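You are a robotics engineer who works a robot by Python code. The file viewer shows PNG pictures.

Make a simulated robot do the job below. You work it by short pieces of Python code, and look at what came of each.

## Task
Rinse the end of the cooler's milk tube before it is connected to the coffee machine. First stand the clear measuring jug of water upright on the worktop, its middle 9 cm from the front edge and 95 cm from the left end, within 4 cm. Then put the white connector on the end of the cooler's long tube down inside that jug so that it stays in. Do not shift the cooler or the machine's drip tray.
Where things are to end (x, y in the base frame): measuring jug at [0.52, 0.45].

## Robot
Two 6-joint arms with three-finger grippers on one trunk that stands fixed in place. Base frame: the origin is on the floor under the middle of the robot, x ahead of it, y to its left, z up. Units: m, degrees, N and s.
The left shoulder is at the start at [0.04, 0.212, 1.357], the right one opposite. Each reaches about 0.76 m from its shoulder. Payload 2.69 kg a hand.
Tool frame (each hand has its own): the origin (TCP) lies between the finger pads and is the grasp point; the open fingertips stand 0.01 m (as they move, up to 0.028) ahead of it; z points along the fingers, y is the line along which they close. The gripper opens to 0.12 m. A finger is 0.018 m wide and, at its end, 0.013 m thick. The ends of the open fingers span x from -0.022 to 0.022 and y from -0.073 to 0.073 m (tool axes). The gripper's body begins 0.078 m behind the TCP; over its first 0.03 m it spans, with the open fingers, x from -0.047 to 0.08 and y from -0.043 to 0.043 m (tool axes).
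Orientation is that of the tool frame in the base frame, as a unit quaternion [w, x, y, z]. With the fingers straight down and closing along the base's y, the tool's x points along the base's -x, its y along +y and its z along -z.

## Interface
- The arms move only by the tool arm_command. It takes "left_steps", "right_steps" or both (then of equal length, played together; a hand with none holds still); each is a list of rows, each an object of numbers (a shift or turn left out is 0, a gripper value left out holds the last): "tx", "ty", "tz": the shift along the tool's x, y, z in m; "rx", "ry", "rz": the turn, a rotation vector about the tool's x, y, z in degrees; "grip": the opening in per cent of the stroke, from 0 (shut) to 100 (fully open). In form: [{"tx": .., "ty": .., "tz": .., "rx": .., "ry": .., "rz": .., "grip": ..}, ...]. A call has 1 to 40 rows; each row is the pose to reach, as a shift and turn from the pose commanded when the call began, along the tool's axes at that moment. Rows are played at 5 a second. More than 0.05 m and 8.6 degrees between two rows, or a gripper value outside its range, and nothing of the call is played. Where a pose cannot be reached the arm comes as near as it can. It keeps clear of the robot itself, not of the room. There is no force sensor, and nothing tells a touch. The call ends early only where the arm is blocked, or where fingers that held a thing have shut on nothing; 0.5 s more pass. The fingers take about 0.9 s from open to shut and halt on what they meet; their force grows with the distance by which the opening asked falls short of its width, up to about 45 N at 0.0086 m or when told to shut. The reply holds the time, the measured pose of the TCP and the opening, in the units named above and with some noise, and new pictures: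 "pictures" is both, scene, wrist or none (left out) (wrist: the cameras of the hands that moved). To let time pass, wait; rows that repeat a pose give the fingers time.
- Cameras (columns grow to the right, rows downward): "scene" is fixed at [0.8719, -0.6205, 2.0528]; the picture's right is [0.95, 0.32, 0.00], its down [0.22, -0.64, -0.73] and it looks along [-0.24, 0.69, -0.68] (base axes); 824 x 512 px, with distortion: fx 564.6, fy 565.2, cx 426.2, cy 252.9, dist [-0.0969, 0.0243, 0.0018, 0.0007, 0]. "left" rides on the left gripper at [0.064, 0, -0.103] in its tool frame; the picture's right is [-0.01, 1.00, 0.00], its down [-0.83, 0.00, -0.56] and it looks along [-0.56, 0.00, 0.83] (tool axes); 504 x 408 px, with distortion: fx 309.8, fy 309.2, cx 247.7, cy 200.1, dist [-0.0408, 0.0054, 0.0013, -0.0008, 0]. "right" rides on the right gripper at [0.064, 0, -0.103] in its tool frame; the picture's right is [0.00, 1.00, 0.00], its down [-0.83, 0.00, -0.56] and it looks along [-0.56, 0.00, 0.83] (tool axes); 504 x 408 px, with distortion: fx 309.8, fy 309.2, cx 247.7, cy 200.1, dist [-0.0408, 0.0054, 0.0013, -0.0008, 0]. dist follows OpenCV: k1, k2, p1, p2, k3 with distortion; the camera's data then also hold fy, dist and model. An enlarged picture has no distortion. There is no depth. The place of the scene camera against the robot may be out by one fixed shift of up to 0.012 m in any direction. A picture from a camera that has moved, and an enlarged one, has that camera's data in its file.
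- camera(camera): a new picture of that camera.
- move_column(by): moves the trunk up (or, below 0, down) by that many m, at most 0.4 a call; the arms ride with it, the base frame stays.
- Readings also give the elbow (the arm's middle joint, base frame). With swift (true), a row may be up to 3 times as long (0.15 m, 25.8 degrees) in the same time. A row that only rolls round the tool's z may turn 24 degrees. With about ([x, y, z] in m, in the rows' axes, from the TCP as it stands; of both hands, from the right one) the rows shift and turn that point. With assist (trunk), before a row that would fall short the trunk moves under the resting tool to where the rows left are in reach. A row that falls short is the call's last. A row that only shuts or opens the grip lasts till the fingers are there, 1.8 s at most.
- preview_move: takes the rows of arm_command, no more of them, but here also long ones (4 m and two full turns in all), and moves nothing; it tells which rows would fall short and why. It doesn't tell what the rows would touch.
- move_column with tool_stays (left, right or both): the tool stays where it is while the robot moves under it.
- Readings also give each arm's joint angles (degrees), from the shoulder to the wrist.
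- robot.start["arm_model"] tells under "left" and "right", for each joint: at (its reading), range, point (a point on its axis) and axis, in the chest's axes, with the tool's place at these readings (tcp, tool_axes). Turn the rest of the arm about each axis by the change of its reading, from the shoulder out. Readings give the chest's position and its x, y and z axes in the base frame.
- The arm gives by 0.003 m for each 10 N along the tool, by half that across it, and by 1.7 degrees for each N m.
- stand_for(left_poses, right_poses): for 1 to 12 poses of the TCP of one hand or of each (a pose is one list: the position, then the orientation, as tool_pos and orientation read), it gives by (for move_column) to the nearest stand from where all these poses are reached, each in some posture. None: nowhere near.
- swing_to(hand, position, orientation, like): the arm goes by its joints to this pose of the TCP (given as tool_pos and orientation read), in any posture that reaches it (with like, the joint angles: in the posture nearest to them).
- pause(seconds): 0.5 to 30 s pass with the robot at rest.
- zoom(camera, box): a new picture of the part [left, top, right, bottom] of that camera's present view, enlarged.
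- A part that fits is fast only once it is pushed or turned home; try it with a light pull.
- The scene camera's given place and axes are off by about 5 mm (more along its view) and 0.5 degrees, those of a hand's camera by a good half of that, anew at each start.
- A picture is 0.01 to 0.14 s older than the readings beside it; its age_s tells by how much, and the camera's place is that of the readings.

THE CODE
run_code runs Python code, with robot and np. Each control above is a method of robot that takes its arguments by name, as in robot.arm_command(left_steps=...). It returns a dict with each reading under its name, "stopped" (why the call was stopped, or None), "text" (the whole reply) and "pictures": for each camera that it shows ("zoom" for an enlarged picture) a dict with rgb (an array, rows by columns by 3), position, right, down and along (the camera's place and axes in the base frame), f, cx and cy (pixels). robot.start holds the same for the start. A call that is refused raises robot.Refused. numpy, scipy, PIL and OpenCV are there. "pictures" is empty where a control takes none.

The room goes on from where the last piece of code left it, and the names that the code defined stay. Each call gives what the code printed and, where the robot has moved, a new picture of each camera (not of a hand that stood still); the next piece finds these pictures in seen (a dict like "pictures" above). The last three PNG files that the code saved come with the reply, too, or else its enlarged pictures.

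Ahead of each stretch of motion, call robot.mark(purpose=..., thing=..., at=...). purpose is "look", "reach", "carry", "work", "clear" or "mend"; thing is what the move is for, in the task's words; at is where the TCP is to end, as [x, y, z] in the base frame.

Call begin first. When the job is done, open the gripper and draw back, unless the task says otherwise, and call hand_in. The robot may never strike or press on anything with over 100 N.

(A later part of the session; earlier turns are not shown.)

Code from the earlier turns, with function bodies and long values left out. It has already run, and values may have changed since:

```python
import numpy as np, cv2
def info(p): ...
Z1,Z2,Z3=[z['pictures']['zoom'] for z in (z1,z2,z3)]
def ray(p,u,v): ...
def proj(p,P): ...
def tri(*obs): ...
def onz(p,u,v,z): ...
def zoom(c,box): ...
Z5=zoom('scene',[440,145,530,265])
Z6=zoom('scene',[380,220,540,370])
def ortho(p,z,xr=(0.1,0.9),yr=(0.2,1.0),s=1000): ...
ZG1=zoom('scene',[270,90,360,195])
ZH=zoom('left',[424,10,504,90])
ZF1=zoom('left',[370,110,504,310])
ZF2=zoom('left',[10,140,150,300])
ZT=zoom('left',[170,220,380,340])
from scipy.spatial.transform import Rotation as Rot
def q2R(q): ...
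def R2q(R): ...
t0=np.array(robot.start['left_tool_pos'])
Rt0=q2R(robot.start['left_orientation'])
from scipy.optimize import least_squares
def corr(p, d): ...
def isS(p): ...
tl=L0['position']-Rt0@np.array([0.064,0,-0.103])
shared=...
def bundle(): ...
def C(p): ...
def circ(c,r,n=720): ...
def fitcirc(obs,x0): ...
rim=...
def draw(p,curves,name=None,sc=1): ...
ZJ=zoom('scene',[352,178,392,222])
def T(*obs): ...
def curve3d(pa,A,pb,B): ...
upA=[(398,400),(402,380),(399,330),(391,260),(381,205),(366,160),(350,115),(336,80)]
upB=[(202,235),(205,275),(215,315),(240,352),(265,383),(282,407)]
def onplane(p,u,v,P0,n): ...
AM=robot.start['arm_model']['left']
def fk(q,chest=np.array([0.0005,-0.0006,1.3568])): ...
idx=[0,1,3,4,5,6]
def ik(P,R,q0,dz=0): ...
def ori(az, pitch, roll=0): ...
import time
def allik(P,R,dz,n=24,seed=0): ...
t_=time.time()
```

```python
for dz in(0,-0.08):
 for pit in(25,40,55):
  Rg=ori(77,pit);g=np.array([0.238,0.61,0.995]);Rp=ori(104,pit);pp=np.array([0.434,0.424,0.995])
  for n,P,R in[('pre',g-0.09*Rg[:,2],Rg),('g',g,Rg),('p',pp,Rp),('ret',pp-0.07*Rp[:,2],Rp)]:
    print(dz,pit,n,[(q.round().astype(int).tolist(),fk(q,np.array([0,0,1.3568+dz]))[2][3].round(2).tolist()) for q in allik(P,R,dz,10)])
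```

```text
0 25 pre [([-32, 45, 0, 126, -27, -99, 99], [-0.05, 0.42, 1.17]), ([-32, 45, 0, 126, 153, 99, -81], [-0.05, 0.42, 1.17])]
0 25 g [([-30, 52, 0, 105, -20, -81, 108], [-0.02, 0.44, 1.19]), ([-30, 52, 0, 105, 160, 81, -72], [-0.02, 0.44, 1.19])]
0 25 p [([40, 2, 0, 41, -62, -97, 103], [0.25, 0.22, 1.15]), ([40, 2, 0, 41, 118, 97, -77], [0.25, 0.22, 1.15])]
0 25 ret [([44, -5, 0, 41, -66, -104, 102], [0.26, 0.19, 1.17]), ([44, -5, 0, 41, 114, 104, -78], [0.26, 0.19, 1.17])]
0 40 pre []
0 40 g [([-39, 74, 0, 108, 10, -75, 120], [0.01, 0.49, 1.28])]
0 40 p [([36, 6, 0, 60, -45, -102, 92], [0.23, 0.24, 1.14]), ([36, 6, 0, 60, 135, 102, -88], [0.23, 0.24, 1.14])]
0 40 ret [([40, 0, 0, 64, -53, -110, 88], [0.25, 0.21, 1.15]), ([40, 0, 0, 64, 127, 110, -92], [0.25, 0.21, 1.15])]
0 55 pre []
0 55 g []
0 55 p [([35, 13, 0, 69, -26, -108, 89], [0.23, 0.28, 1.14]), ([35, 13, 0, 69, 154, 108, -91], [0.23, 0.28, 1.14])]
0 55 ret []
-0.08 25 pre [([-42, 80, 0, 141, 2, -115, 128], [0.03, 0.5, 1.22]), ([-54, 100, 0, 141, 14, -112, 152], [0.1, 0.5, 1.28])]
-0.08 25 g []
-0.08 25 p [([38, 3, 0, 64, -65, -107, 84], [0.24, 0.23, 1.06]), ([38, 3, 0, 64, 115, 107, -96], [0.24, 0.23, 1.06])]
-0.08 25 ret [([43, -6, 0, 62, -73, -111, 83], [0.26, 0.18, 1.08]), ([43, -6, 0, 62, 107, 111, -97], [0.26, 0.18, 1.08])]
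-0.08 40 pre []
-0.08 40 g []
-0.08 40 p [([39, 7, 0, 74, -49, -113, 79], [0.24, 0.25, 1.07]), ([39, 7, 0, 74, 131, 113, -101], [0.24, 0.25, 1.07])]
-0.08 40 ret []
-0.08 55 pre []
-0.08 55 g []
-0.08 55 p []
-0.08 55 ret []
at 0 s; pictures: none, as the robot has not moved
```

```python
Rg=ori(77,22);g=np.array([0.238,0.61,0.992])
pre=g-0.125*Rg[:,2]
sol=allik(pre,Rg,0,16);print(pre,[q.round() for q in sol])
qpre=[q for q in sol if q[5]<0][0]
q0=np.array(AM['at'])
for s in np.linspace(0,1,11):
    q=q0+(qpre-q0)*s;p,R,pts=fk(q);print(round(s,1),p.round(3),R[:,2].round(2),'elbow',pts[3].round(2),'wrist',pts[5].round(2))
```

```text
[0.21192863 0.49707248 1.03882582] [array([-31.,  32.,   0., 130., -41., -98.,  89.]), array([-31.,  32.,   0., 130., 139.,  98., -91.])]
0.0 [0.266 0.356 1.294] [ 0. -0. -1.] elbow [0.04 0.43 1.55] wrist [0.27 0.36 1.51]
0.1 [0.283 0.396 1.252] [ 0.03  0.11 -0.99] elbow [0.06 0.46 1.51] wrist [0.28 0.37 1.47]
0.2 [0.3   0.428 1.209] [ 0.08  0.2  -0.98] elbow [0.07 0.48 1.46] wrist [0.28 0.38 1.42]
0.3 [0.315 0.453 1.168] [ 0.15  0.29 -0.95] elbow [0.07 0.5  1.41] wrist [0.28 0.39 1.38]
0.4 [0.327 0.471 1.13 ] [ 0.22  0.37 -0.9 ] elbow [0.07 0.5  1.36] wrist [0.28 0.39 1.33]
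0.5 [0.332 0.484 1.097] [ 0.29  0.45 -0.85] elbow [0.06 0.5  1.31] wrist [0.27 0.39 1.28]
0.6 [0.329 0.493 1.07 ] [ 0.34  0.53 -0.78] elbow [0.04 0.49 1.26] wrist [0.25 0.38 1.24]
0.7 [0.315 0.499 1.051] [ 0.36  0.62 -0.69] elbow [0.02 0.47 1.22] wrist [0.23 0.36 1.2 ]
0.8 [0.291 0.502 1.038] [ 0.35  0.72 -0.6 ] elbow [-0.01  0.44  1.18] wrist [0.21 0.34 1.17]
0.9 [0.256 0.502 1.034] [ 0.3   0.82 -0.49] elbow [-0.03  0.41  1.15] wrist [0.19 0.32 1.14]
1.0 [0.212 0.497 1.039] [ 0.21  0.9  -0.37] elbow [-0.06  0.37  1.13] wrist [0.17 0.3  1.12]
at 0 s; pictures: none, as the robot has not moved
```

```python
def boxedges(b):
    (x0,x1),(y0,y1),(z0,z1)=b;E=[]
    for y in(y0,y1):
        for z in(z0,z1):E.append(np.linspace([x0,y,z],[x1,y,z],9))
    for x in(x0,x1):
        for z in(z0,z1):E.append(np.linspace([x,y0,z],[x,y1,z],9))
        for y in(y0,y1):E.append(np.linspace([x,y,z0],[x,y,z1],9))
    return E
def toolpt(p,u,v,axis,val):
    n=Rt0[:,axis];P=onplane(p,u,v,t0+n*val,n);return (Rt0.T@(P-t0)).round(3)
print('body face',[toolpt(ZG1,u,v,1,-0.043) for u,v in[(326,165),(418,182),(428,268),(340,253)]])
print('dark box',[toolpt(ZG1,u,v,1,-0.016) for u,v in[(452,173),(492,180),(497,240),(458,235)]])
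print('cam',[toolpt(ZG1,u,v,1,-0.012) for u,v in[(245,138),(272,176),(300,158),(275,120)]])
print('knuckle',[toolpt(ZG1,u,v,0,-0.011) for u,v in[(385,381),(406,293),(407,460)]])
print('wrist',[toolpt(ZG1,u,v,1,0) for u,v in[(335,95),(475,105),(324,40),(468,45)]])
```

```text
body face [array([ 0.02 , -0.043, -0.134]), array([-0.027, -0.043, -0.133]), array([-0.025, -0.043, -0.088]), array([ 0.021, -0.043, -0.087])]
dark box [array([-0.029, -0.016, -0.124]), array([-0.05 , -0.016, -0.124]), array([-0.048, -0.016, -0.092]), array([-0.028, -0.016, -0.09 ])]
cam [array([ 0.082, -0.012, -0.12 ]), array([ 0.071, -0.012, -0.101]), array([ 0.054, -0.012, -0.114]), array([ 0.063, -0.012, -0.132])]
knuckle [array([-0.011, -0.073, -0.042]), array([-0.011, -0.043, -0.071]), array([-0.011, -0.066,  0.009])]
wrist [array([ 0.036,  0.   , -0.144]), array([-0.037, -0.   , -0.151]), array([ 0.037,  0.   , -0.171]), array([-0.038, -0.   , -0.181])]
at 0 s; pictures: none, as the robot has not moved
```

```python
ZT0=0.911
def tipz(w): return np.sqrt(0.0565**2-(w/2+0.013-0.031)**2)-0.0285
def hand(w):
    tz=tipz(w);h=w/2
    B={'body':[(-.028,.028),(-.043,.043),(-.135,-.078)],'box':[(-.05,-.028),(-.017,.017),(-.127,-.087)],'cam':[(.03,.085),(-.015,.015),(-.137,-.097)],
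       'f1':[(-.009,.009),(-h-.014,-h),(tz-.045,tz)],'k1':[(-.011,.011),(-h-.022,-h-.002),(tz-.062,tz-.043)],
       'f2':[(-.022,.022),(h,h+.014),(tz-.045,tz)],'k2':[(-.024,.024),(h+.002,h+.022),(tz-.062,tz-.043)]}
    D={k:np.concatenate(boxedges(b)) for k,b in B.items()}
    D['p1']=np.concatenate([np.linspace([x,-h-.022,tz-.052],[x,-.04,-.08],6) for x in(-.01,.01)])
    D['p2']=np.concatenate([np.linspace([x,h+.022,tz-.052],[x,.04,-.08],6) for x in(-.023,.023)])
    D['wrist']=np.concatenate([circ([0,0,z],r,24) for z,r in[(-.14,.039),(-.18,.039),(-.2,.05),(-.25,.05)]])
    return D
door=np.array([(0.26,0.69),(0.31,0.655),(0.3696,0.6272),(0.3996,0.6168),(0.4377,0.6062),(0.4802,0.5974),(0.5182,0.5925),(0.535,0.596),(0.5777,0.6084),(0.6006,0.6437),(0.6215,0.7245)])
def d_cooler(P):
    best=np.full(len(P),9.)
    for a,b in zip(door[:-1],door[1:]):
        t=np.clip((P[:,:2]-a)@(b-a)/((b-a)@(b-a)),0,1);v=P[:,:2]-(a+t[:,None]*(b-a));d=np.linalg.norm(v,axis=1)*np.sign(v@np.array([(b-a)[1],-(b-a)[0]]))
        best=np.where(np.abs(d)<np.abs(best),d,best)
    return best
def d_jug(P,c):
    r=np.linalg.norm(P[:,:2]-c[:2],axis=1);X=np.stack([r,P[:,2]],1);a=np.array([0.0497,ZT0]);b=np.array([0.059,ZT0+0.147])
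    t=np.clip((X-a)@(b-a)/((b-a)@(b-a)),0,1);return np.linalg.norm(X-a-t[:,None]*(b-a),axis=1)
def clear(P,R,w,jc):
    o={}
    for nm,f in(('jug',lambda X:d_jug(X,np.array(jc))),('cooler',d_cooler),('top',lambda X:X[:,2]-ZT0)):
        o[nm]=min((round(float(f(X@R.T+P).min()),3),k) for k,X in hand(w).items())
    return o
J0=[0.3264,0.590]
pre=g-0.14*Rg[:,2]+[0,0,0.0]
qpre,e=ik(pre,Rg,qpre);print(pre,qpre.round(),e)
for s in np.linspace(0.4,1,13):
    p,R,pts=fk(q0+(qpre-q0)*s);print(round(s,2),p.round(3),clear(p,R,0.12,J0))
print(clear(g,Rg,0.03,J0))
```

```text
[0.20880006 0.48352117 1.04444492] [-31.  29.   0. 132. -44. -98.  85.] 1.7537976040560305e-12
0.4 [0.328 0.465 1.126] {'jug': (0.074, 'f2'), 'cooler': (0.094, 'f2'), 'top': (0.182, 'f1')}
0.45 [0.332 0.47  1.109] {'jug': (0.056, 'f2'), 'cooler': (0.09, 'f2'), 'top': (0.163, 'f1')}
0.5 [0.334 0.475 1.094] {'jug': (0.039, 'f2'), 'cooler': (0.088, 'f2'), 'top': (0.147, 'f1')}
0.55 [0.334 0.479 1.08 ] {'jug': (0.025, 'f2'), 'cooler': (0.088, 'f2'), 'top': (0.134, 'f1')}
0.6 [0.331 0.482 1.068] {'jug': (0.015, 'f2'), 'cooler': (0.091, 'f2'), 'top': (0.122, 'f1')}
0.65 [0.326 0.484 1.058] {'jug': (0.01, 'f2'), 'cooler': (0.096, 'f2'), 'top': (0.114, 'f1')}
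0.7 [0.317 0.486 1.05 ] {'jug': (0.009, 'f2'), 'cooler': (0.103, 'f2'), 'top': (0.107, 'f1')}
0.75 [0.306 0.487 1.044] {'jug': (0.013, 'f2'), 'cooler': (0.112, 'f2'), 'top': (0.104, 'f1')}
0.8 [0.292 0.489 1.04 ] {'jug': (0.026, 'f2'), 'cooler': (0.125, 'f2'), 'top': (0.102, 'f1')}
0.85 [0.276 0.489 1.038] {'jug': (0.047, 'f2'), 'cooler': (0.141, 'f2'), 'top': (0.103, 'f1')}
0.9 [0.256 0.488 1.038] {'jug': (0.058, 'f1'), 'cooler': (0.16, 'f2'), 'top': (0.099, 'cam')}
0.95 [0.234 0.487 1.04 ] {'jug': (0.057, 'f1'), 'cooler': (0.165, 'f1'), 'top': (0.094, 'cam')}
1.0 [0.209 0.484 1.044] {'jug': (0.061, 'f1'), 'cooler': (0.171, 'f1'), 'top': (0.091, 'cam')}
{'jug': (0.0, 'k1'), 'cooler': (0.04, 'f1'), 'top': (0.039, 'cam')}
at 0 s; pictures: none, as the robot has not moved
```

```python
def toolptL(p,u,v,axis,val):
    n=Rt0[:,axis];P=onplane(p,u,v,tl+n*val,n);return (Rt0.T@(P-tl)).round(4)
print('pad',[toolptL(ZF2,u,v,0,0.009) for u,v in[(321,53),(152,240),(125,238),(232,65),(160,145),(85,220)]])
print('knuckle',[toolptL(ZF2,u,v,0,0.010) for u,v in[(20,255),(64,243),(105,235),(50,221)]])
for pre,az,pit in[([0.20,0.45,1.07],75,26),([0.20,0.45,1.09],72,28),([0.195,0.44,1.06],77,22),([0.21,0.46,1.09],70,28)]:
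    pre=np.array(pre);qq,e=ik(pre,ori(az,pit),qpre)
    print(pre,qq.round(),round(e,4),min(clear(*fk(q0+(qq-q0)*s)[:2],0.12,J0)['jug'] for s in np.linspace(0,1,41)))
```

```text
pad [array([ 0.009 , -0.0599,  0.0103]), array([ 0.009 , -0.0611, -0.0364]), array([ 0.009 , -0.0643, -0.0361]), array([ 0.009 , -0.0724,  0.0062]), array([ 0.009 , -0.071 , -0.0169]), array([ 0.009 , -0.0709, -0.0328])]
knuckle [array([ 0.01  , -0.0729, -0.04  ]), array([ 0.01  , -0.0695, -0.0381]), array([ 0.01  , -0.0658, -0.0367]), array([ 0.01  , -0.0736, -0.0342])]
[0.2  0.45 1.07] [ -31.   24.    0.  144.  -45. -103.   75.] 0.0 (0.034, 'f2')
[0.2  0.45 1.09] [ -30.   25.    0.  144.  -44. -104.   73.] 0.0193 (0.037, 'f2')
[0.195 0.44  1.06 ] [-31.  13.   0. 139. -56. -94.  73.] 0.0 (0.025, 'f2')
[0.21 0.46 1.09] [ -31.   33.    0.  144.  -37. -105.   78.] 0.0155 (0.04, 'f2')
at 0 s; pictures: none, as the robot has not moved
```

```python
cur={'P':t0.copy(),'R':Rt0.copy()}
def rows_for(poses,P0=None,R0=None):
    P0=cur['P'] if P0 is None else P0;R0=cur['R'] if R0 is None else R0;out=[]
    for P,R,gp in poses:
        t=R0.T@(np.array(P)-P0);r=np.degrees(Rot.from_matrix(R0.T@R).as_rotvec())
        d=dict(tx=float(t[0]),ty=float(t[1]),tz=float(t[2]),rx=float(r[0]),ry=float(r[1]),rz=float(r[2]))
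        if gp is not None:d['grip']=float(gp)
        out.append(d)
    return out
pre=np.array([0.198,0.45,1.062]);Rpre=ori(77,25)
qpre,e=ik(pre,Rpre,qpre);print(qpre.round(),e,min(clear(*fk(q0+(qpre-q0)*s)[:2],0.12,J0)['jug'] for s in np.linspace(0,1,41)))
poses=[(*fk(q0+(qpre-q0)*s)[:2],100-72*s) for s in np.linspace(0,1,21)[1:]]
print(robot.preview_move(left_steps=rows_for(poses))['text'])
```

```text
[ -30.   21.    0.  141.  -48. -101.   75.] 7.74763878745461e-10 (0.027, 'f2')
every row is in reach
at 0 s; pictures: scene
```

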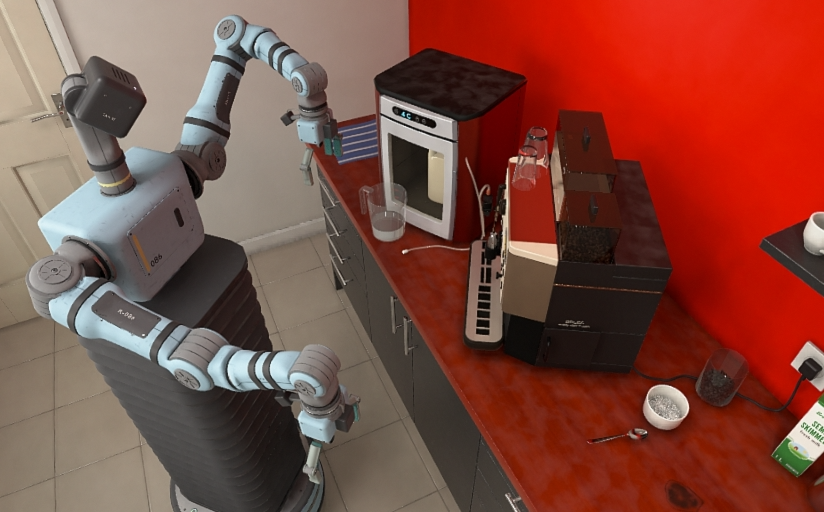

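```python
from scipy.spatial.transform import Slerp
from scipy.interpolate import CubicSpline,PchipInterpolator
def ease(n):
    s=np.linspace(0,1,n+1)[1:];return 0.5*s+0.5*(3*s**2-2*s**3)
def line(Pa,Ra,Pb,Rb,n,ga=None,gb=None):
    sl=Slerp([0,1],Rot.from_matrix([Ra,Rb]))
    return [(np.array(Pa)+(np.array(Pb)-Pa)*s,sl(min(s,1)).as_matrix(),None if gb is None else ga+(gb-ga)*s) for s in ease(n)]
def pv(poses,**k): return robot.preview_move(left_steps=rows_for(poses,**k))['text']
preA=g-0.09*Rg[:,2]
print('straight',pv(line(t0,Rt0,preA,Rg,18,100,26)))
for nm,(pp,RR) in {'A':(preA,Rg),'B':(g-0.125*Rg[:,2],Rg),'C':(g-0.14*Rg[:,2],Rg)}.items():
    qq,e=ik(pp,RR,qpre)
    ps=[(*fk(q0+(qq-q0)*s)[:2],max(26,100-74*s*2)) for s in ease(20)]
    print(nm,qq.round(),min(clear(P,R,gp*0.0012,J0)['jug'] for P,R,gp in ps),pv(ps))
```

```text
straight left hand would fall short: row 5, 6, 7, 8, 9, 10, 11, 12, 13, 14, 15, 16, 17, 18 (row 5: joint 5 at its end (1 is at the shoulder); short by 0.02 m and 6.0 degrees; another posture of the arm reaches the last pose; with assist the robot looks for a place from which the rows are in reach)
A [-31.  40.   0. 123. -34. -95.  97.] (0.0, 'f1') every row is in reach
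B [-31.  32.   0. 130. -41. -98.  89.] (0.0, 'f2') every row is in reach
C [-31.  29.   0. 132. -44. -98.  85.] (0.0, 'f2') every row is in reach
at 0 s; pictures: scene
```

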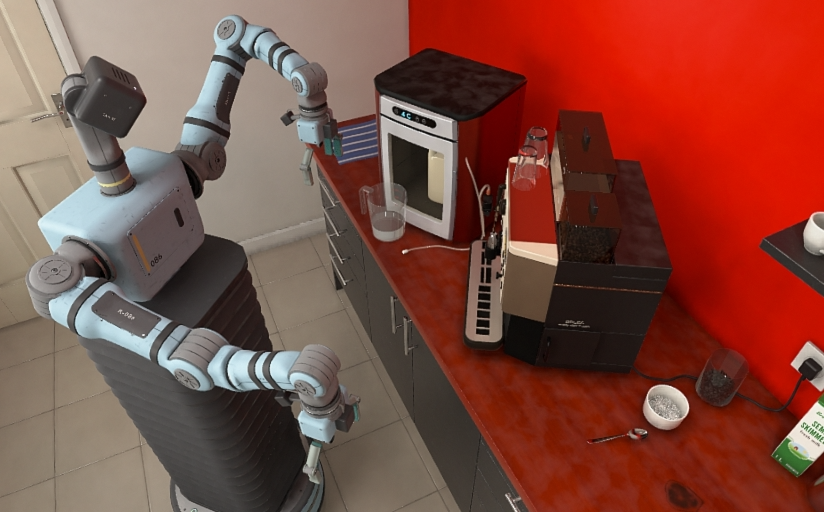

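```python
preA=g-0.095*Rg[:,2]
qA,e=ik(preA,Rg,qpre)
rg=np.array(AM['range']);ss=np.linspace(0,1,21)
def qpath(a,s,qa,qb):
    a=a.reshape(2,7);return qa+(qb-qa)*s+a[0]*np.sin(np.pi*s)+a[1]*np.sin(2*np.pi*s)
def res(a):
    r=[a*0.0004];Ps=[];Rs=[]
    for s in ss:
        q=qpath(a,s,q0,qA);P,R,_=fk(q);Ps.append(P);Rs.append(R)
        r.append(0.02*(np.maximum(0,q-rg[:,1]+5)+np.maximum(0,rg[:,0]+5-q))[idx])
        r.append([3*max(0,0.075-d_jug((P+0.025*R[:,2])[None],np.array(J0))[0])])
    r.append(4*np.diff(Ps,axis=0).ravel())
    r.append(np.concatenate([0.5*Rot.from_matrix(a_.T@b_).as_rotvec() for a_,b_ in zip(Rs[:-1],Rs[1:])]))
    return np.concatenate(r)
sA=least_squares(res,np.zeros(14),x_scale=10.)
path1=[]
for s in ease(18):
    q=qpath(sA.x,s,q0,qA);P,R,_=fk(q);gp=max(26,100-74*s*1.5);path1.append((P,R,gp))
    print(q.round(),P.round(3),R[:,2].round(2),clear(P,R,gp*0.0012,J0)['jug'])
print(pv(path1))
```

```text
[  8. 129.  -0. 123. 126. -77.  30.] [0.266 0.362 1.285] [ 0.    0.03 -1.  ] (0.24, 'f2')
[  7. 127.  -0. 125. 121. -78.  36.] [0.265 0.37  1.273] [ 0.    0.07 -1.  ] (0.227, 'f2')
[  6. 124.  -0. 127. 116. -79.  44.] [0.265 0.379 1.258] [ 0.01  0.11 -0.99] (0.212, 'f2')
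[  5. 120.  -0. 129. 109. -81.  52.] [0.265 0.389 1.241] [ 0.01  0.16 -0.99] (0.195, 'f2')
[  3. 116.  -0. 132. 101. -83.  61.] [0.264 0.401 1.221] [ 0.01  0.22 -0.97] (0.176, 'f2')
[ -0. 111.  -0. 134.  92. -87.  69.] [0.262 0.413 1.199] [ 0.01  0.29 -0.96] (0.154, 'f2')
[ -4. 105.  -0. 136.  82. -91.  76.] [0.259 0.427 1.173] [ 0.02  0.37 -0.93] (0.13, 'f2')
[ -9.  99.  -0. 138.  71. -96.  82.] [0.255 0.441 1.147] [ 0.03  0.44 -0.9 ] (0.105, 'f2')
[ -14.   92.   -0.  139.   59. -102.   87.] [0.249 0.454 1.122] [ 0.04  0.51 -0.86] (0.084, 'f2')
[ -19.   85.   -0.  140.   46. -106.   91.] [0.241 0.466 1.098] [ 0.06  0.57 -0.82] (0.068, 'f2')
[ -24.   77.   -0.  139.   34. -109.   94.] [0.232 0.477 1.078] [ 0.08  0.63 -0.77] (0.061, 'f2')
[ -27.   70.   -0.  138.   21. -111.   95.] [0.224 0.487 1.061] [ 0.09  0.68 -0.73] (0.057, 'f1')
[ -30.   63.   -0.  136.    9. -110.   96.] [0.219 0.497 1.048] [ 0.11  0.73 -0.67] (0.05, 'f1')
[ -31.   57.   -0.  134.   -2. -108.   96.] [0.216 0.507 1.039] [ 0.13  0.78 -0.62] (0.043, 'f1')
[ -32.   51.   -0.  131.  -12. -105.   96.] [0.216 0.514 1.033] [ 0.16  0.82 -0.55] (0.037, 'f1')
[ -32.   46.   -0.  128.  -22. -102.   96.] [0.217 0.52  1.03 ] [ 0.18  0.85 -0.49] (0.032, 'f1')
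[-32.  42.  -0. 126. -29. -98.  96.] [0.218 0.523 1.028] [ 0.2   0.88 -0.43] (0.029, 'f1')
[-31.  39.  -0. 124. -35. -96.  96.] [0.218 0.524 1.028] [ 0.21  0.9  -0.37] (0.028, 'f1')
left hand would fall short: row 14, 15, 16, 17, 18 (row 14: joint 1 at its end (1 is at the shoulder); short by 0.007 m and 4.0 degrees; another posture of the arm reaches the last pose; with assist the robot looks for a place from which the rows are in reach)
at 0 s; pictures: scene
```

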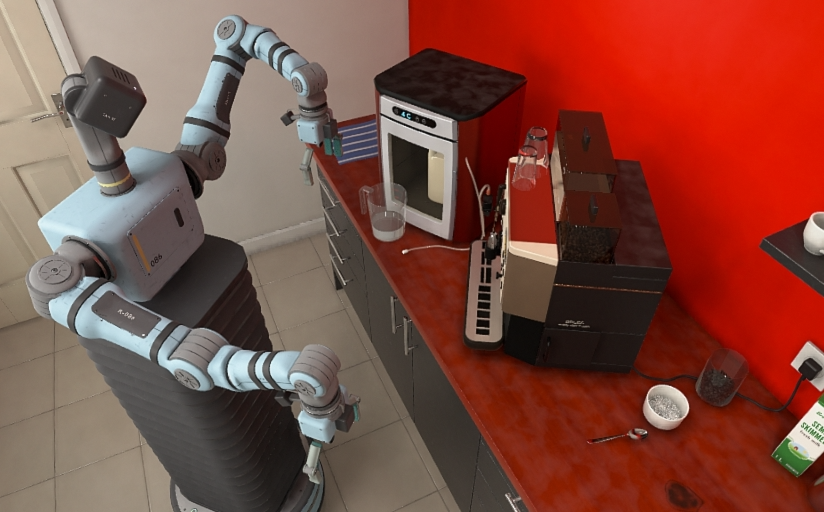

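```python
cands={}
for lam in(0.4,0.55,0.7,0.85):
  for n in (16,18,20):
    ps=[]
    for s in ease(n):
        P,R,_=fk(qpath(sA.x*lam,s,q0,qA));ps.append((P,R,max(26,100-74*s*1.5)))
    cands[lam,n]=ps
    mx=max(np.degrees(Rot.from_matrix(a[1].T@b[1]).magnitude()) for a,b in zip(ps[:-1],ps[1:]))
    print(lam,n,round(mx,1),min(clear(P,R,gp*0.0012,J0)['jug'] for P,R,gp in ps),pv(ps)[:90])
```

```text
0.4 16 9.0 (0.002, 'f2') left hand would fall short: row 13, 14, 15, 16 (row 13: joint 1 at its end (1 is at the sh
0.4 18 8.0 (0.002, 'f2') left hand would fall short: row 14, 15, 16, 17, 18 (row 14: joint 1 at its end (1 is at th
0.4 20 7.2 (0.002, 'f2') left hand would fall short: row 16, 17, 18, 19, 20 (row 16: joint 1 at its end (1 is at th
0.55 16 9.0 (0.015, 'f2') left hand would fall short: row 13, 14, 15, 16 (row 13: joint 1 at its end (1 is at the sh
0.55 18 8.0 (0.016, 'f1') left hand would fall short: row 14, 15, 16, 17, 18 (row 14: joint 1 at its end (1 is at th
0.55 20 7.2 (0.015, 'f2') left hand would fall short: row 16, 17, 18, 19, 20 (row 16: joint 1 at its end (1 is at th
0.7 16 9.1 (0.023, 'f1') left hand would fall short: row 13, 14, 15, 16 (row 13: joint 1 at its end (1 is at the sh
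0.7 18 8.1 (0.023, 'f1') left hand would fall short: row 14, 15, 16, 17, 18 (row 14: joint 1 at its end (1 is at th
0.7 20 7.2 (0.023, 'f1') left hand would fall short: row 16, 17, 18, 19, 20 (row 16: joint 1 at its end (1 is at th
0.85 16 9.1 (0.027, 'f1') left hand would fall short: row 13, 14, 15, 16 (row 13: joint 1 at its end (1 is at the sh
0.85 18 8.1 (0.027, 'f1') left hand would fall short: row 14, 15, 16, 17, 18 (row 14: joint 1 at its end (1 is at th
0.85 20 7.2 (0.027, 'f1') left hand would fall short: row 16, 17, 18, 19, 20 (row 16: joint 1 at its end (1 is at th
at 0 s; pictures: scene
```

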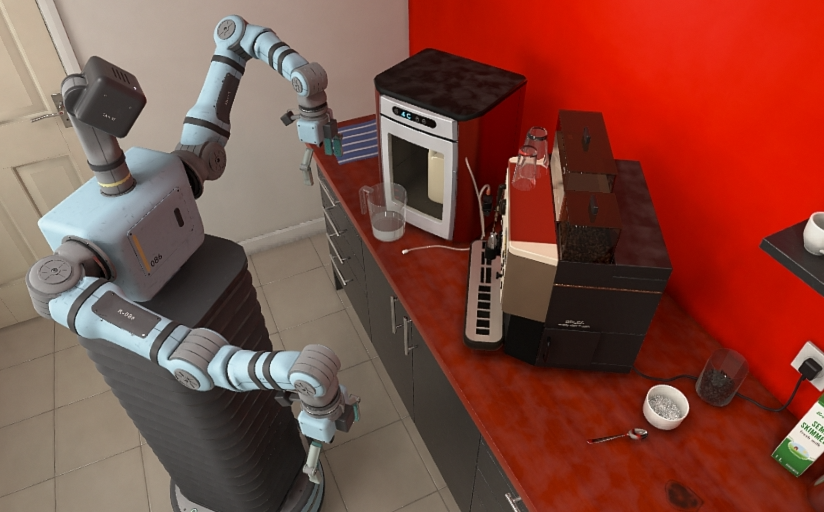

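```python
out=[]
for back in(0.15,0.17,0.19):
  for up in(0.0,0.02,0.04):
    for az,pit in((77,18),(77,22),(77,26),(85,22),(85,28),(70,22)):
        P=g-back*Rg[:,2]+[0,0,up];R=ori(az,pit);qq,e=ik(P,R,qpre)
        if e>1e-4 or qq[3]>142 or qq[5]<-112: continue
        c=min(clear(*fk(q0+(qq-q0)*s)[:2],0.12,J0)['jug'] for s in np.linspace(0.45,1,16))
        out.append((c,back,up,az,pit,qq.round().tolist()))
for o in sorted(out,reverse=True)[:14]:print(o)
```

```text
((0.044, 'f2'), 0.17, 0.04, 85, 22, [-21.0, 20.0, 0.0, 141.0, -54.0, -111.0, 67.0])
((0.035, 'f2'), 0.15, 0.02, 77, 26, [-30.0, 34.0, 0.0, 140.0, -37.0, -107.0, 83.0])
((0.033, 'f2'), 0.19, 0.0, 70, 22, [-37.0, 17.0, 0.0, 142.0, -53.0, -89.0, 75.0])
((0.032, 'f2'), 0.19, 0.02, 85, 22, [-22.0, 11.0, 0.0, 140.0, -61.0, -103.0, 65.0])
((0.032, 'f2'), 0.19, 0.02, 77, 18, [-30.0, 11.0, 0.0, 141.0, -62.0, -92.0, 69.0])
((0.032, 'f2'), 0.19, 0.0, 85, 28, [-22.0, 15.0, 0.0, 140.0, -52.0, -108.0, 69.0])
((0.03, 'f2'), 0.17, 0.0, 85, 28, [-23.0, 22.0, 0.0, 137.0, -45.0, -110.0, 76.0])
((0.029, 'f2'), 0.15, 0.04, 77, 18, [-30.0, 27.0, 0.0, 140.0, -50.0, -102.0, 78.0])
((0.028, 'f2'), 0.17, 0.02, 85, 22, [-22.0, 18.0, 0.0, 138.0, -55.0, -107.0, 71.0])
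((0.028, 'f2'), 0.17, 0.02, 77, 22, [-30.0, 22.0, 0.0, 141.0, -50.0, -101.0, 74.0])
((0.027, 'f2'), 0.19, 0.0, 77, 22, [-30.0, 12.0, 0.0, 140.0, -57.0, -94.0, 72.0])
((0.026, 'f2'), 0.15, 0.0, 85, 28, [-23.0, 28.0, 0.0, 134.0, -39.0, -111.0, 82.0])
((0.025, 'f2'), 0.15, 0.02, 85, 22, [-23.0, 24.0, 0.0, 135.0, -49.0, -108.0, 77.0])
((0.025, 'f2'), 0.15, 0.02, 77, 22, [-30.0, 29.0, 0.0, 138.0, -45.0, -103.0, 81.0])
at 0 s; pictures: none, as the robot has not moved
```

```python
P=g-0.15*Rg[:,2]+[0,0,0.02];R=ori(77,26)
robot.mark(purpose='reach',thing='measuring jug',at=[float(x) for x in P])
r=robot.swing_to(hand='left',position=[float(x) for x in P],orientation=R2q(R),like=[-30,34,0,140,-37,-107,83])
print(r['text']);cur={'P':P,'R':R}
```

```text
clock: 3.0
left_tool_pos: [0.2062, 0.4748, 1.068]
left_orientation: [0.414, -0.529, 0.665, 0.327]
left_opening: 0.1198
left_joint angles: [-30.1, 33.8, 0.0, 140.6, -36.6, -107.4, 83.3]
left_elbow: [-0.0609, 0.3769, 1.1337]
right_tool_pos: [0.5527, -0.2116, 1.1374]
right_orientation: [0.001, 0.0, 1.0, 0.001]
right_opening: 0.1201
right_joint angles: [69.5, 0.0, 0.0, 45.6, 0.1, -115.1, 0.0]
right_elbow: [0.3237, -0.2131, 1.282]
trunk travel left (down, up): [-0.484, 0.013]
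chest position: [0.0004, -0.0008, 1.3569]
chest axes: [[1.0, 0.0, -0.0001], [0.0, 1.0, 0.0], [0.0001, 0.0, 1.0]]
at 3 s; pictures: scene, left
```

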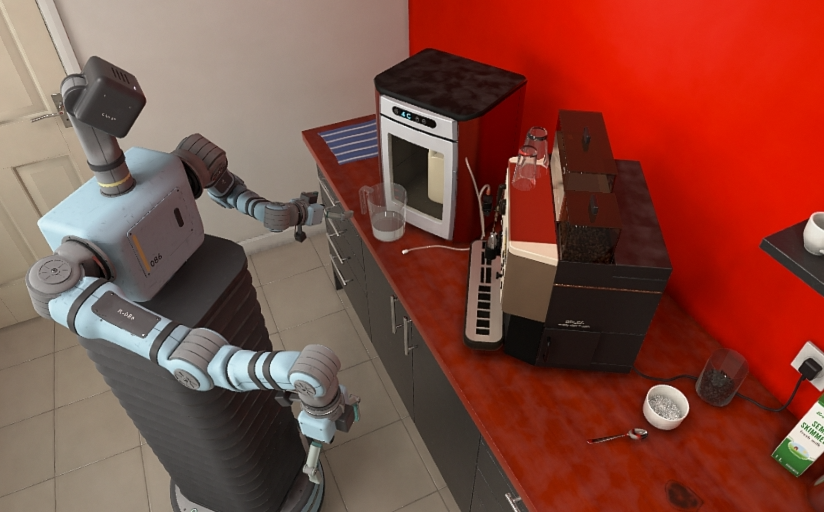

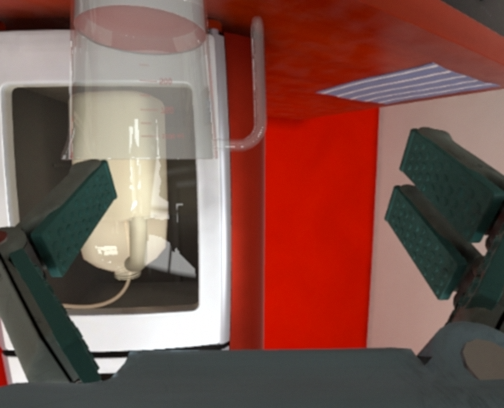

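```python
L1=seen['left'];S1=seen['scene']
ZH2=zoom('left',[130,0,330,170])
draw(ZH2,[circ(rim[0][:3],rim[0][3]),np.array([[0.2377,0.6063,0.9476]]),np.array([[0.2374,0.6134,1.0368]]),np.array([[0.2747,0.6006,1.0497]]),g[None]],'a.png',2)
```

```text
at 3 s; pictures: a.png
```

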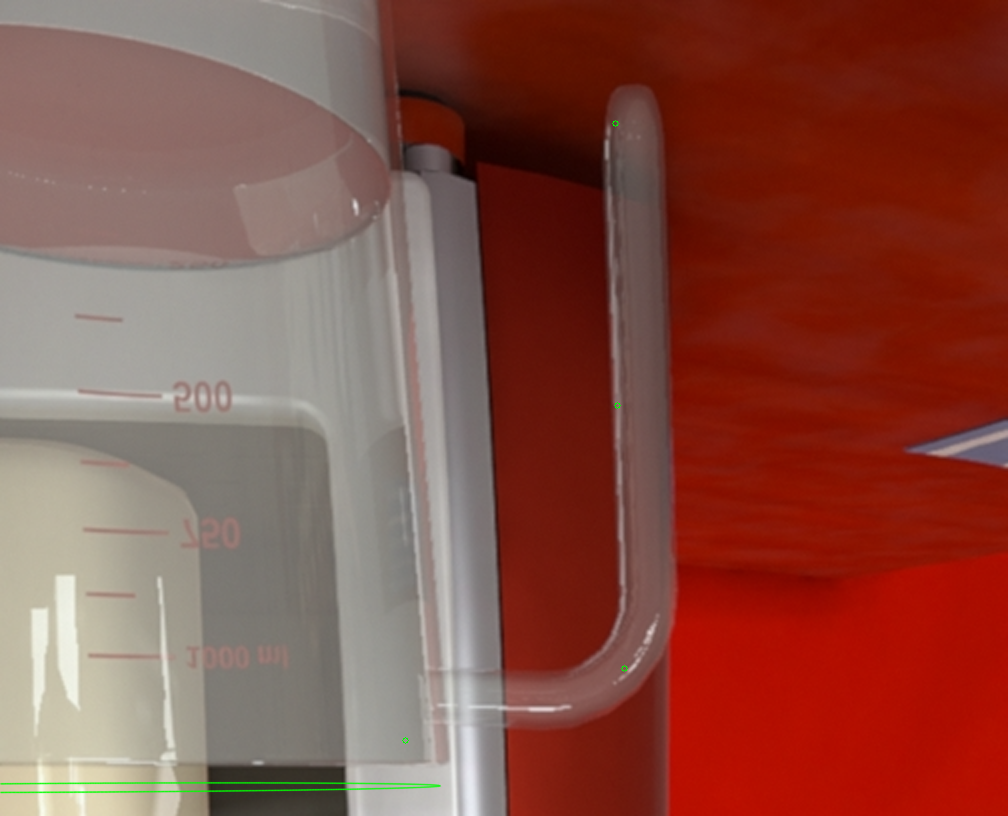

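```python
shared['500'].append((ZH2,101,198));shared['750'].append((ZH2,105,267));shared['1000'].append((ZH2,109,328.5))
del shared['htip']
dS,dL=bundle()
rim=fitcirc([(Z2,[(249,140),(360,72),(420,79),(478,130),(370,209),(310,200),(265,173),(300,83)]),(Z3,[(257,290),(300,215),(350,180),(400,165),(470,190),(494,240),(480,300)])],[0.33,0.6,1.05,0.06])
base=fitcirc([(Z2,[(375,410),(286,362),(469,352),(320,397),(430,397)]),(Z3,[(187,225),(215,165),(195,257)])],[0.33,0.6,0.91,0.05])
print(rim,base)
jc=np.array([*((rim[0][:2]+base[0][:2])/2),0])
print('tip',T((ZJ,322,412),(ZH,168,106),(ZH2,316,48)),'knee',T((ZJ,305,128),(ZH,418,140),(ZH2,313,332)),'root',T((ZJ,407,152),(ZH,335,342),(ZH2,214,348)))
for az in(75,77,79):
  nh=np.array([np.cos(np.radians(az)),np.sin(np.radians(az)),0]);rh=np.array([-nh[1],nh[0],0])
  pts={k:onplane(ZH2,u,v,jc,nh) for k,(u,v) in dict(bar_in=(306,200),bar_out=(336,200),wall=(210,200),tip=(316,43),lo_in=(302,85),lo_out=(332,85),hi_in=(309,290),hi_out=(339,290),topbar_under=(250,336),rim=(224,382)).items()}
  print(az,{k:(round(float((v-jc)@rh),4),float(v[2])) for k,v in pts.items()})
  c=np.array([(pts['lo_in']+pts['lo_out'])/2,(pts['hi_in']+pts['hi_out'])/2]);print(c,proj(C(ZJ),c).round(),proj(C(ZH),c).round(),proj(C(ZJ),pts['tip']).round(),proj(C(ZH),pts['tip']).round())
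```

```text
cost 4.910857614711064 dS [-0.1609 -0.3197 -0.072  -0.0006 -0.0005 -0.0014] dL [ 0.0214  0.0282 -0.0224 -0.0024 -0.0006 -0.0003]
conn [0.4081 0.5184 0.9135]
500 [0.3353 0.6449 0.9766]
1000 [0.3361 0.6488 1.0308]
750 [0.3356 0.6469 1.0044]
s1 [0.7003 0.2378 0.9748]
s2 [0.7311 0.2448 0.9748]
s3 [0.6629 0.4005 0.9741]
s4 [0.6936 0.4068 0.9737]
(array([0.3265, 0.5909, 1.0555, 0.0591]), np.float64(0.0031)) (array([0.3256, 0.5932, 0.9101, 0.0504]), np.float64(0.0008))
tip (array([0.2362, 0.6102, 0.9421]), [0.0019, 0.0015, 0.0007]) knee (array([0.2371, 0.6146, 1.0354]), [0.0014, 0.0016, 0.0004]) root (array([0.2733, 0.6066, 1.0425]), [0.0018, 0.0027, 0.0014])
75 {'bar_in': (0.0891, 0.9897), 'bar_out': (0.0998, 0.9896), 'wall': (0.055, 0.9899), 'tip': (0.0924, 0.9375), 'lo_in': (0.0875, 0.9512), 'lo_out': (0.098, 0.9511), 'hi_in': (0.0902, 1.0209), 'hi_out': (0.1011, 1.0208), 'topbar_under': (0.0688, 1.0372), 'rim': (0.0593, 1.0538)}
[[0.23645 0.61605 0.95115]
 [0.23365 0.6168  1.02085]] [[325. 379.]
 [296. 167.]] [[214. 110.]
 [395. 122.]] [[330. 419.]] [[186. 107.]]
77 {'bar_in': (0.0889, 0.9904), 'bar_out': (0.0995, 0.9904), 'wall': (0.0553, 0.9904), 'tip': (0.0922, 0.9389), 'lo_in': (0.0875, 0.9524), 'lo_out': (0.0977, 0.9524), 'hi_in': (0.0902, 1.0212), 'hi_out': (0.1008, 1.0212), 'topbar_under': (0.0689, 1.0374), 'rim': (0.0594, 1.0538)}
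[[0.2358  0.61285 0.9524 ]
 [0.233   0.6135  1.0212 ]] [[318. 382.]
 [289. 173.]] [[206. 108.]
 [383. 119.]] [[323. 421.]] [[178. 105.]]
79 {'bar_in': (0.089, 0.9912), 'bar_out': (0.0994, 0.9913), 'wall': (0.0555, 0.9909), 'tip': (0.0922, 0.9403), 'lo_in': (0.0874, 0.9536), 'lo_out': (0.0977, 0.9537), 'hi_in': (0.0901, 1.0216), 'hi_out': (0.1007, 1.0217), 'topbar_under': (0.0691, 1.0375), 'rim': (0.0596, 1.0538)}
[[0.23515 0.6097  0.95365]
 [0.2324  0.61025 1.02165]] [[311. 385.]
 [281. 178.]] [[198. 105.]
 [371. 116.]] [[316. 424.]] [[170. 103.]]
at 3 s; pictures: none, as the robot has not moved
```

```python
ZT0=0.908;J0=jc[:2].copy()
def go(poses,**k):
    r=robot.arm_command(left_steps=rows_for(poses),**k)
    cur['P'],cur['R']=np.array(poses[-1][0],float),poses[-1][1]
    Rm=q2R(r['left_orientation'])
    print('stopped',r['stopped'],'pos',r['left_tool_pos'],'err',(np.array(r['left_tool_pos'])-cur['P']).round(4),'rot err',np.degrees(Rot.from_matrix(Rm@cur['R'].T).as_rotvec()).round(2),'open',r['left_opening'],'q',r['left_joint angles'],'chest',r['chest position'])
    return r
bar=np.array([0.2342,0.6132,0.995]);G=bar-0.008*Rg[:,2]
ps=line(cur['P'],cur['R'],G,Rg,10)
ps=[(P,R,max(26,100-74*(i+1)/4)) for i,(P,R,_) in enumerate(ps)]
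print([clear(P,R,gp*0.0012,J0)['jug'] for P,R,gp in ps]);t=pv(ps);print(t)
if t.startswith('every'):
    robot.mark(purpose='reach',thing='measuring jug',at=[float(x) for x in G])
    r=go(ps)
    Za=zoom('scene',[320,165,430,255])
```

```text
[(0.057, 'f1'), (0.044, 'f1'), (0.034, 'f1'), (0.03, 'f1'), (0.02, 'f1'), (0.012, 'f1'), (0.008, 'f1'), (0.008, 'f1'), (0.005, 'k1'), (0.003, 'k1')]
every row is in reach
stopped None pos [0.2328, 0.6069, 0.9995] err [0.0003 0.0009 0.0015] rot err [0.12 0.31 0.19] open 0.0312 q [-29.8, 49.6, 0.0, 105.5, -24.9, -82.7, 107.5] chest [0.0005, -0.0007, 1.3569]
at 6 s; pictures: scene, left, 045_zoom.png
```

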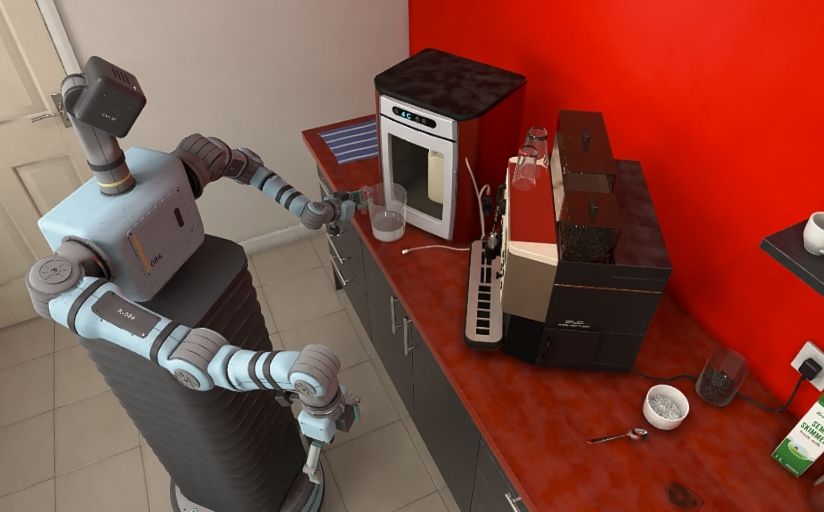

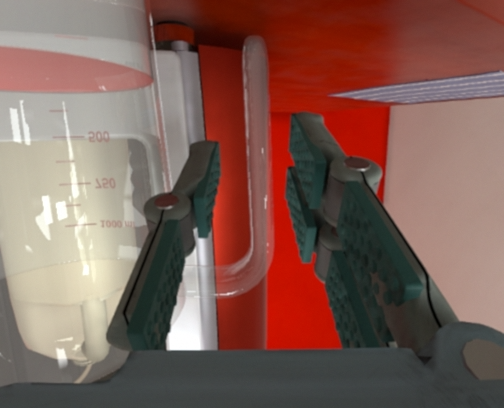

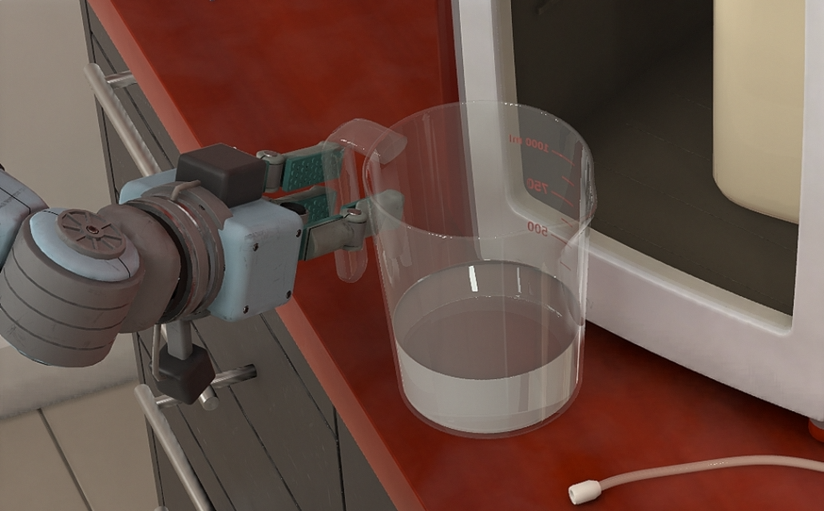

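```python
L2=seen['left']
nh=np.array([np.cos(np.radians(77)),np.sin(np.radians(77)),0]);rh=np.array([-nh[1],nh[0],0])
def rot(ax,deg): return Rot.from_rotvec(np.array(ax,float)*np.radians(deg)).as_matrix()
Rg2=rot(nh,-2.3)@Rg
print('top leans to',(Rg2@[-1,0,0])@rh)
robot.mark(purpose='reach',thing='measuring jug',at=[float(x) for x in G])
r=go([(G,rot(nh,-1.2)@Rg,14),(G,Rg2,0),(G,Rg2,0)])
Gm=np.array(r['left_tool_pos']);Rgm=q2R(r['left_orientation'])
if 0.005<r['left_opening']<0.016:
    P1=G+[0.004,-0.012,0.04]
    robot.mark(purpose='carry',thing='measuring jug',at=[float(x) for x in P1])
    r=go([(G+[0,0,0.005],Rg2,0),(G+[0,-0.001,0.016],Rg2,0),(G+[0.001,-0.005,0.03],Rg2,0),(P1,Rg2,0)])
Za=zoom('scene',[320,165,430,255])
```

```text
top leans to 0.037209550091013344
stopped None pos [0.2333, 0.6063, 0.9987] err [0.0008 0.0003 0.0007] rot err [0.06 0.71 0.09] open 0.0095 q [-30.6, 50.0, 0.0, 105.8, -24.8, -82.0, 110.0] chest [0.0008, 0.0022, 1.3557]
stopped None pos [0.2368, 0.5947, 1.0395] err [0.0003 0.0007 0.0015] rot err [0.06 0.71 0.09] open 0.0095 q [-34.0, 58.5, 0.0, 115.4, -18.0, -91.2, 112.3] chest [0.0011, 0.0022, 1.3557]
at 8 s; pictures: scene, left, 049_zoom.png
```

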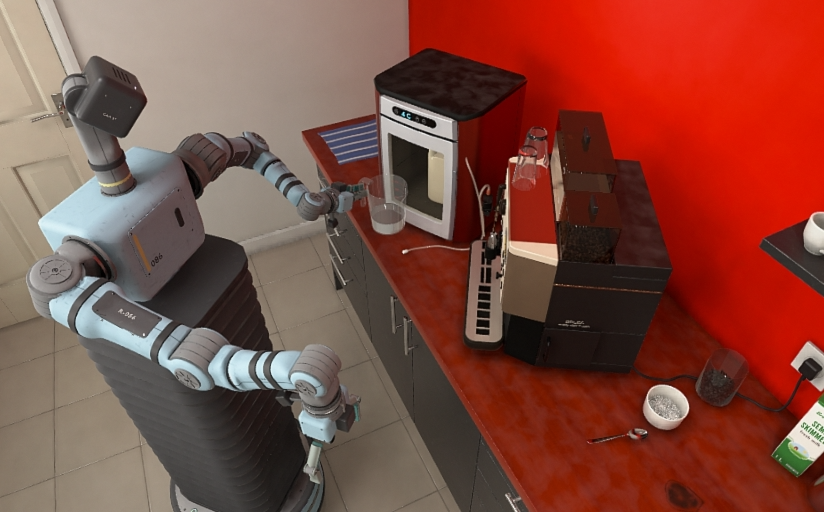

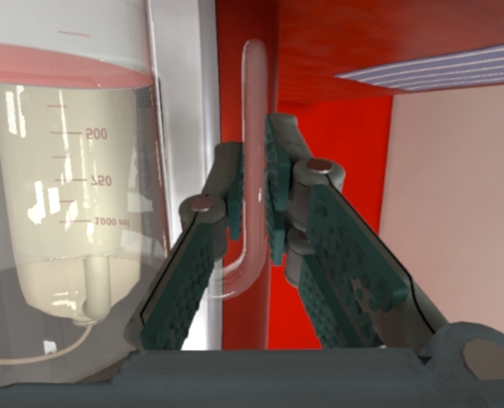

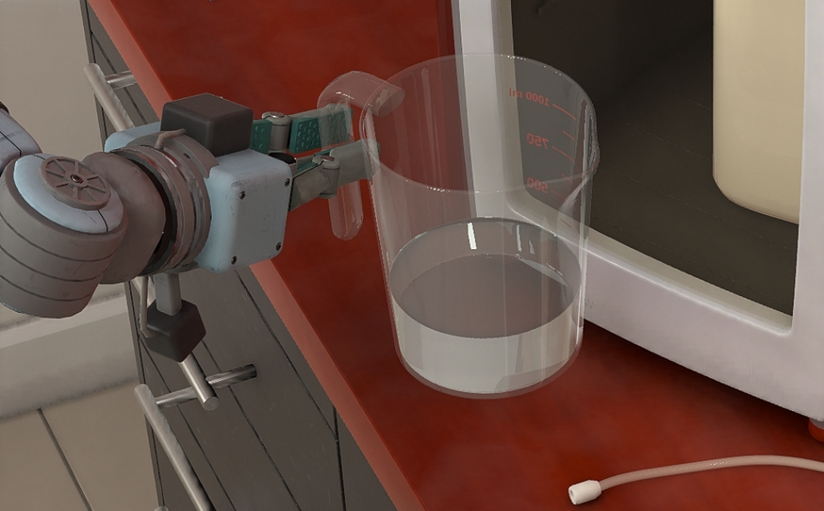

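```python
print('coffee spout',T((Z6,515,118),(ZT,305,295)),'tray front top',[onz(C(ZT),u,v,0.974) for u,v in[(100,183),(250,160),(400,135)]])
d=P1-G
draw(Za,[circ(np.array([*J0,1.0545])+d,0.059),circ(np.array([*J0,0.910])+d,0.0504)],'a.png')
off=np.array([*J0,0])-[G[0],G[1],0]
JT=np.array([0.523,0.446]);yaw=27
def carry(n=18):
    out=[];c0=P1+off;cm=np.array([0.40,0.495]) 
    for i in range(1,n+1):
        u=i/n;s=min(1,u/0.86);s=3*s*s-2*s**3
        xy=(1-s)**2*c0[:2]+2*s*(1-s)*cm+s*s*JT
        v=np.clip((u-0.58)/0.42,0,1);z=c0[2]-(0.04-0.006)*(3*v*v-2*v**3)
        Ry=rot([0,0,1],yaw*s);out.append((np.array([*xy,z])-Ry@off,Ry@Rg2,0))
    return out
ps=carry();q=np.array(r['left_joint angles'])
for P,R,_ in ps:
    q,e=ik(P,R,q);c=P+R@Rg2.T@off;print(P.round(3),c.round(3),q.round(),round(e,4),d_cooler(c[None]).round(3))
print(pv(ps))
```

```text
coffee spout (array([0.6803, 0.4396, 1.0588]), [0.0041, 0.0041]) tray front top [array([0.6566, 0.283 , 0.974 ]), array([0.6303, 0.4053, 0.974 ]), array([0.603 , 0.5214, 0.974 ])]
[0.238 0.591 1.038] [0.332 0.578 1.038] [-33.  58.   0. 116. -19. -91. 112.] 0.0 [0.061]
[0.243 0.584 1.038] [0.337 0.572 1.038] [-30.  54.   0. 116. -21. -93. 108.] 0.0 [0.064]
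[0.25  0.573 1.038] [0.344 0.564 1.038] [-25.  49.   0. 116. -24. -95. 102.] 0.0 [0.068]
[0.26  0.559 1.038] [0.355 0.553 1.038] [-20.  43.   0. 115. -28. -97.  96.] 0.0 [0.075]
[0.273 0.543 1.038] [0.368 0.54  1.038] [-14.  36.   0. 114. -34. -98.  89.] 0.0 [0.083]
[0.288 0.526 1.038] [0.383 0.527 1.038] [ -8.  29.   0. 111. -40. -99.  84.] 0.0 [0.091]
[0.305 0.509 1.038] [0.4   0.514 1.038] [ -2.  22.   0. 108. -47. -99.  80.] 0.0 [0.099]
[0.324 0.491 1.038] [0.418 0.501 1.038] [   4.   16.    0.  103.  -53. -100.   79.] 0.0 [0.107]
[0.344 0.475 1.038] [0.437 0.488 1.038] [  10.   12.    0.   97.  -58. -100.   79.] 0.0 [0.115]
[0.364 0.459 1.038] [0.457 0.477 1.038] [  16.    8.    0.   90.  -62. -100.   80.] 0.0 [0.123]
[0.383 0.446 1.037] [0.475 0.467 1.037] [  21.    5.    0.   82.  -65. -101.   83.] 0.0 [0.13]
[0.401 0.435 1.034] [0.492 0.459 1.034] [  26.    3.    0.   73.  -66. -101.   87.] 0.0 [0.136]
[0.416 0.426 1.029] [0.506 0.453 1.029] [  31.    2.    0.   63.  -67. -101.   92.] 0.0 [0.14]
[0.427 0.42  1.022] [0.517 0.449 1.022] [  35.    1.    0.   55.  -67. -101.   97.] 0.0 [0.144]
[0.433 0.416 1.016] [0.522 0.446 1.016] [  38.    1.    0.   48.  -66. -100.  101.] 0.0 [0.146]
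[0.433 0.416 1.01 ] [0.523 0.446 1.01 ] [ 39.   1.   0.  45. -66. -99. 103.] 0.0 [0.147]
[0.433 0.416 1.006] [0.523 0.446 1.006] [ 39.   1.   0.  44. -66. -99. 104.] 0.0 [0.147]
[0.433 0.416 1.004] [0.523 0.446 1.004] [ 39.   1.   0.  43. -66. -99. 105.] 0.0 [0.147]
every row is in reach
at 8 s; pictures: scene, a.png
```

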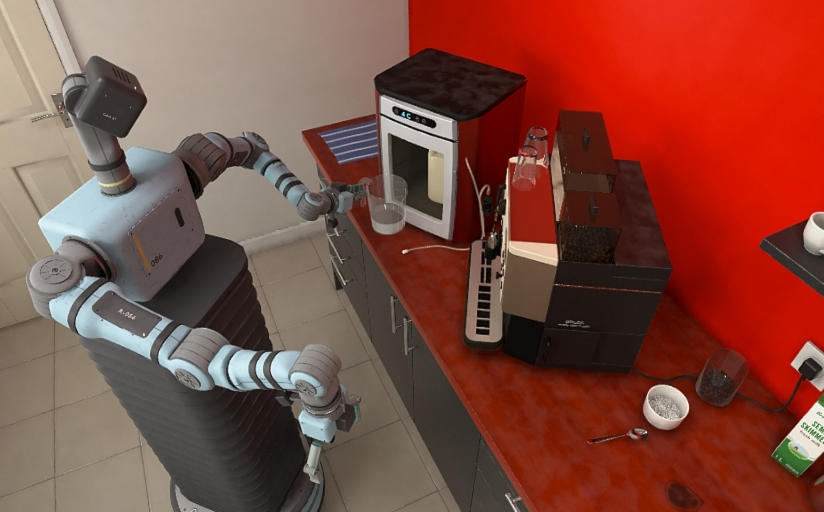

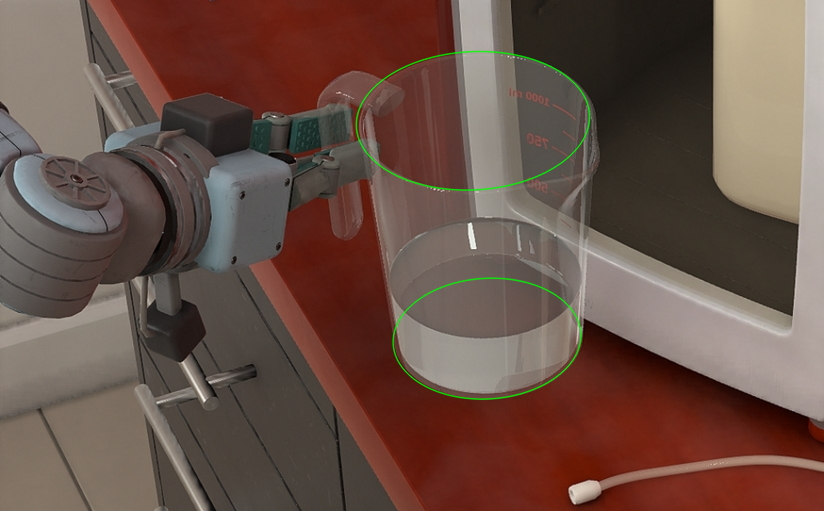

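```python
def carry(n=20):
    out=[];c0=P1+off;cm=np.array([0.41,0.50]) 
    for i in range(1,n+1):
        u=i/n;s=min(1,u/0.8);s=3*s*s-2*s**3
        xy=(1-s)**2*c0[:2]+2*s*(1-s)*cm+s*s*JT
        v=np.clip((u-0.52)/0.48,0,1);z=c0[2]-0.0405*(3*v*v-2*v**3)
        Ry=rot([0,0,1],yaw*s);out.append((np.array([*xy,z])-Ry@off,Ry@rot(nh,-0.8*s)@Rg2,0))
    return out
ps=carry();t=pv(ps);print(t)
if t.startswith('every'):
    robot.mark(purpose='carry',thing='measuring jug',at=[float(x) for x in ps[-1][0]])
    r=go(ps)
Za=zoom('scene',[370,200,490,310])
draw(Za,[circ([*JT,1.0545],0.059),circ([*JT,0.910],0.0504)],'a.png');
```

```text
every row is in reach
stopped None pos [0.4339, 0.416, 0.9989] err [0.0005 0.0001 0.0014] rot err [-0.4   0.15 -0.28] open 0.0095 q [38.8, 0.5, 0.0, 42.2, -65.6, -97.7, 106.2] chest [0.0012, 0.002, 1.3558]
at 13 s; pictures: scene, left, a.png
```

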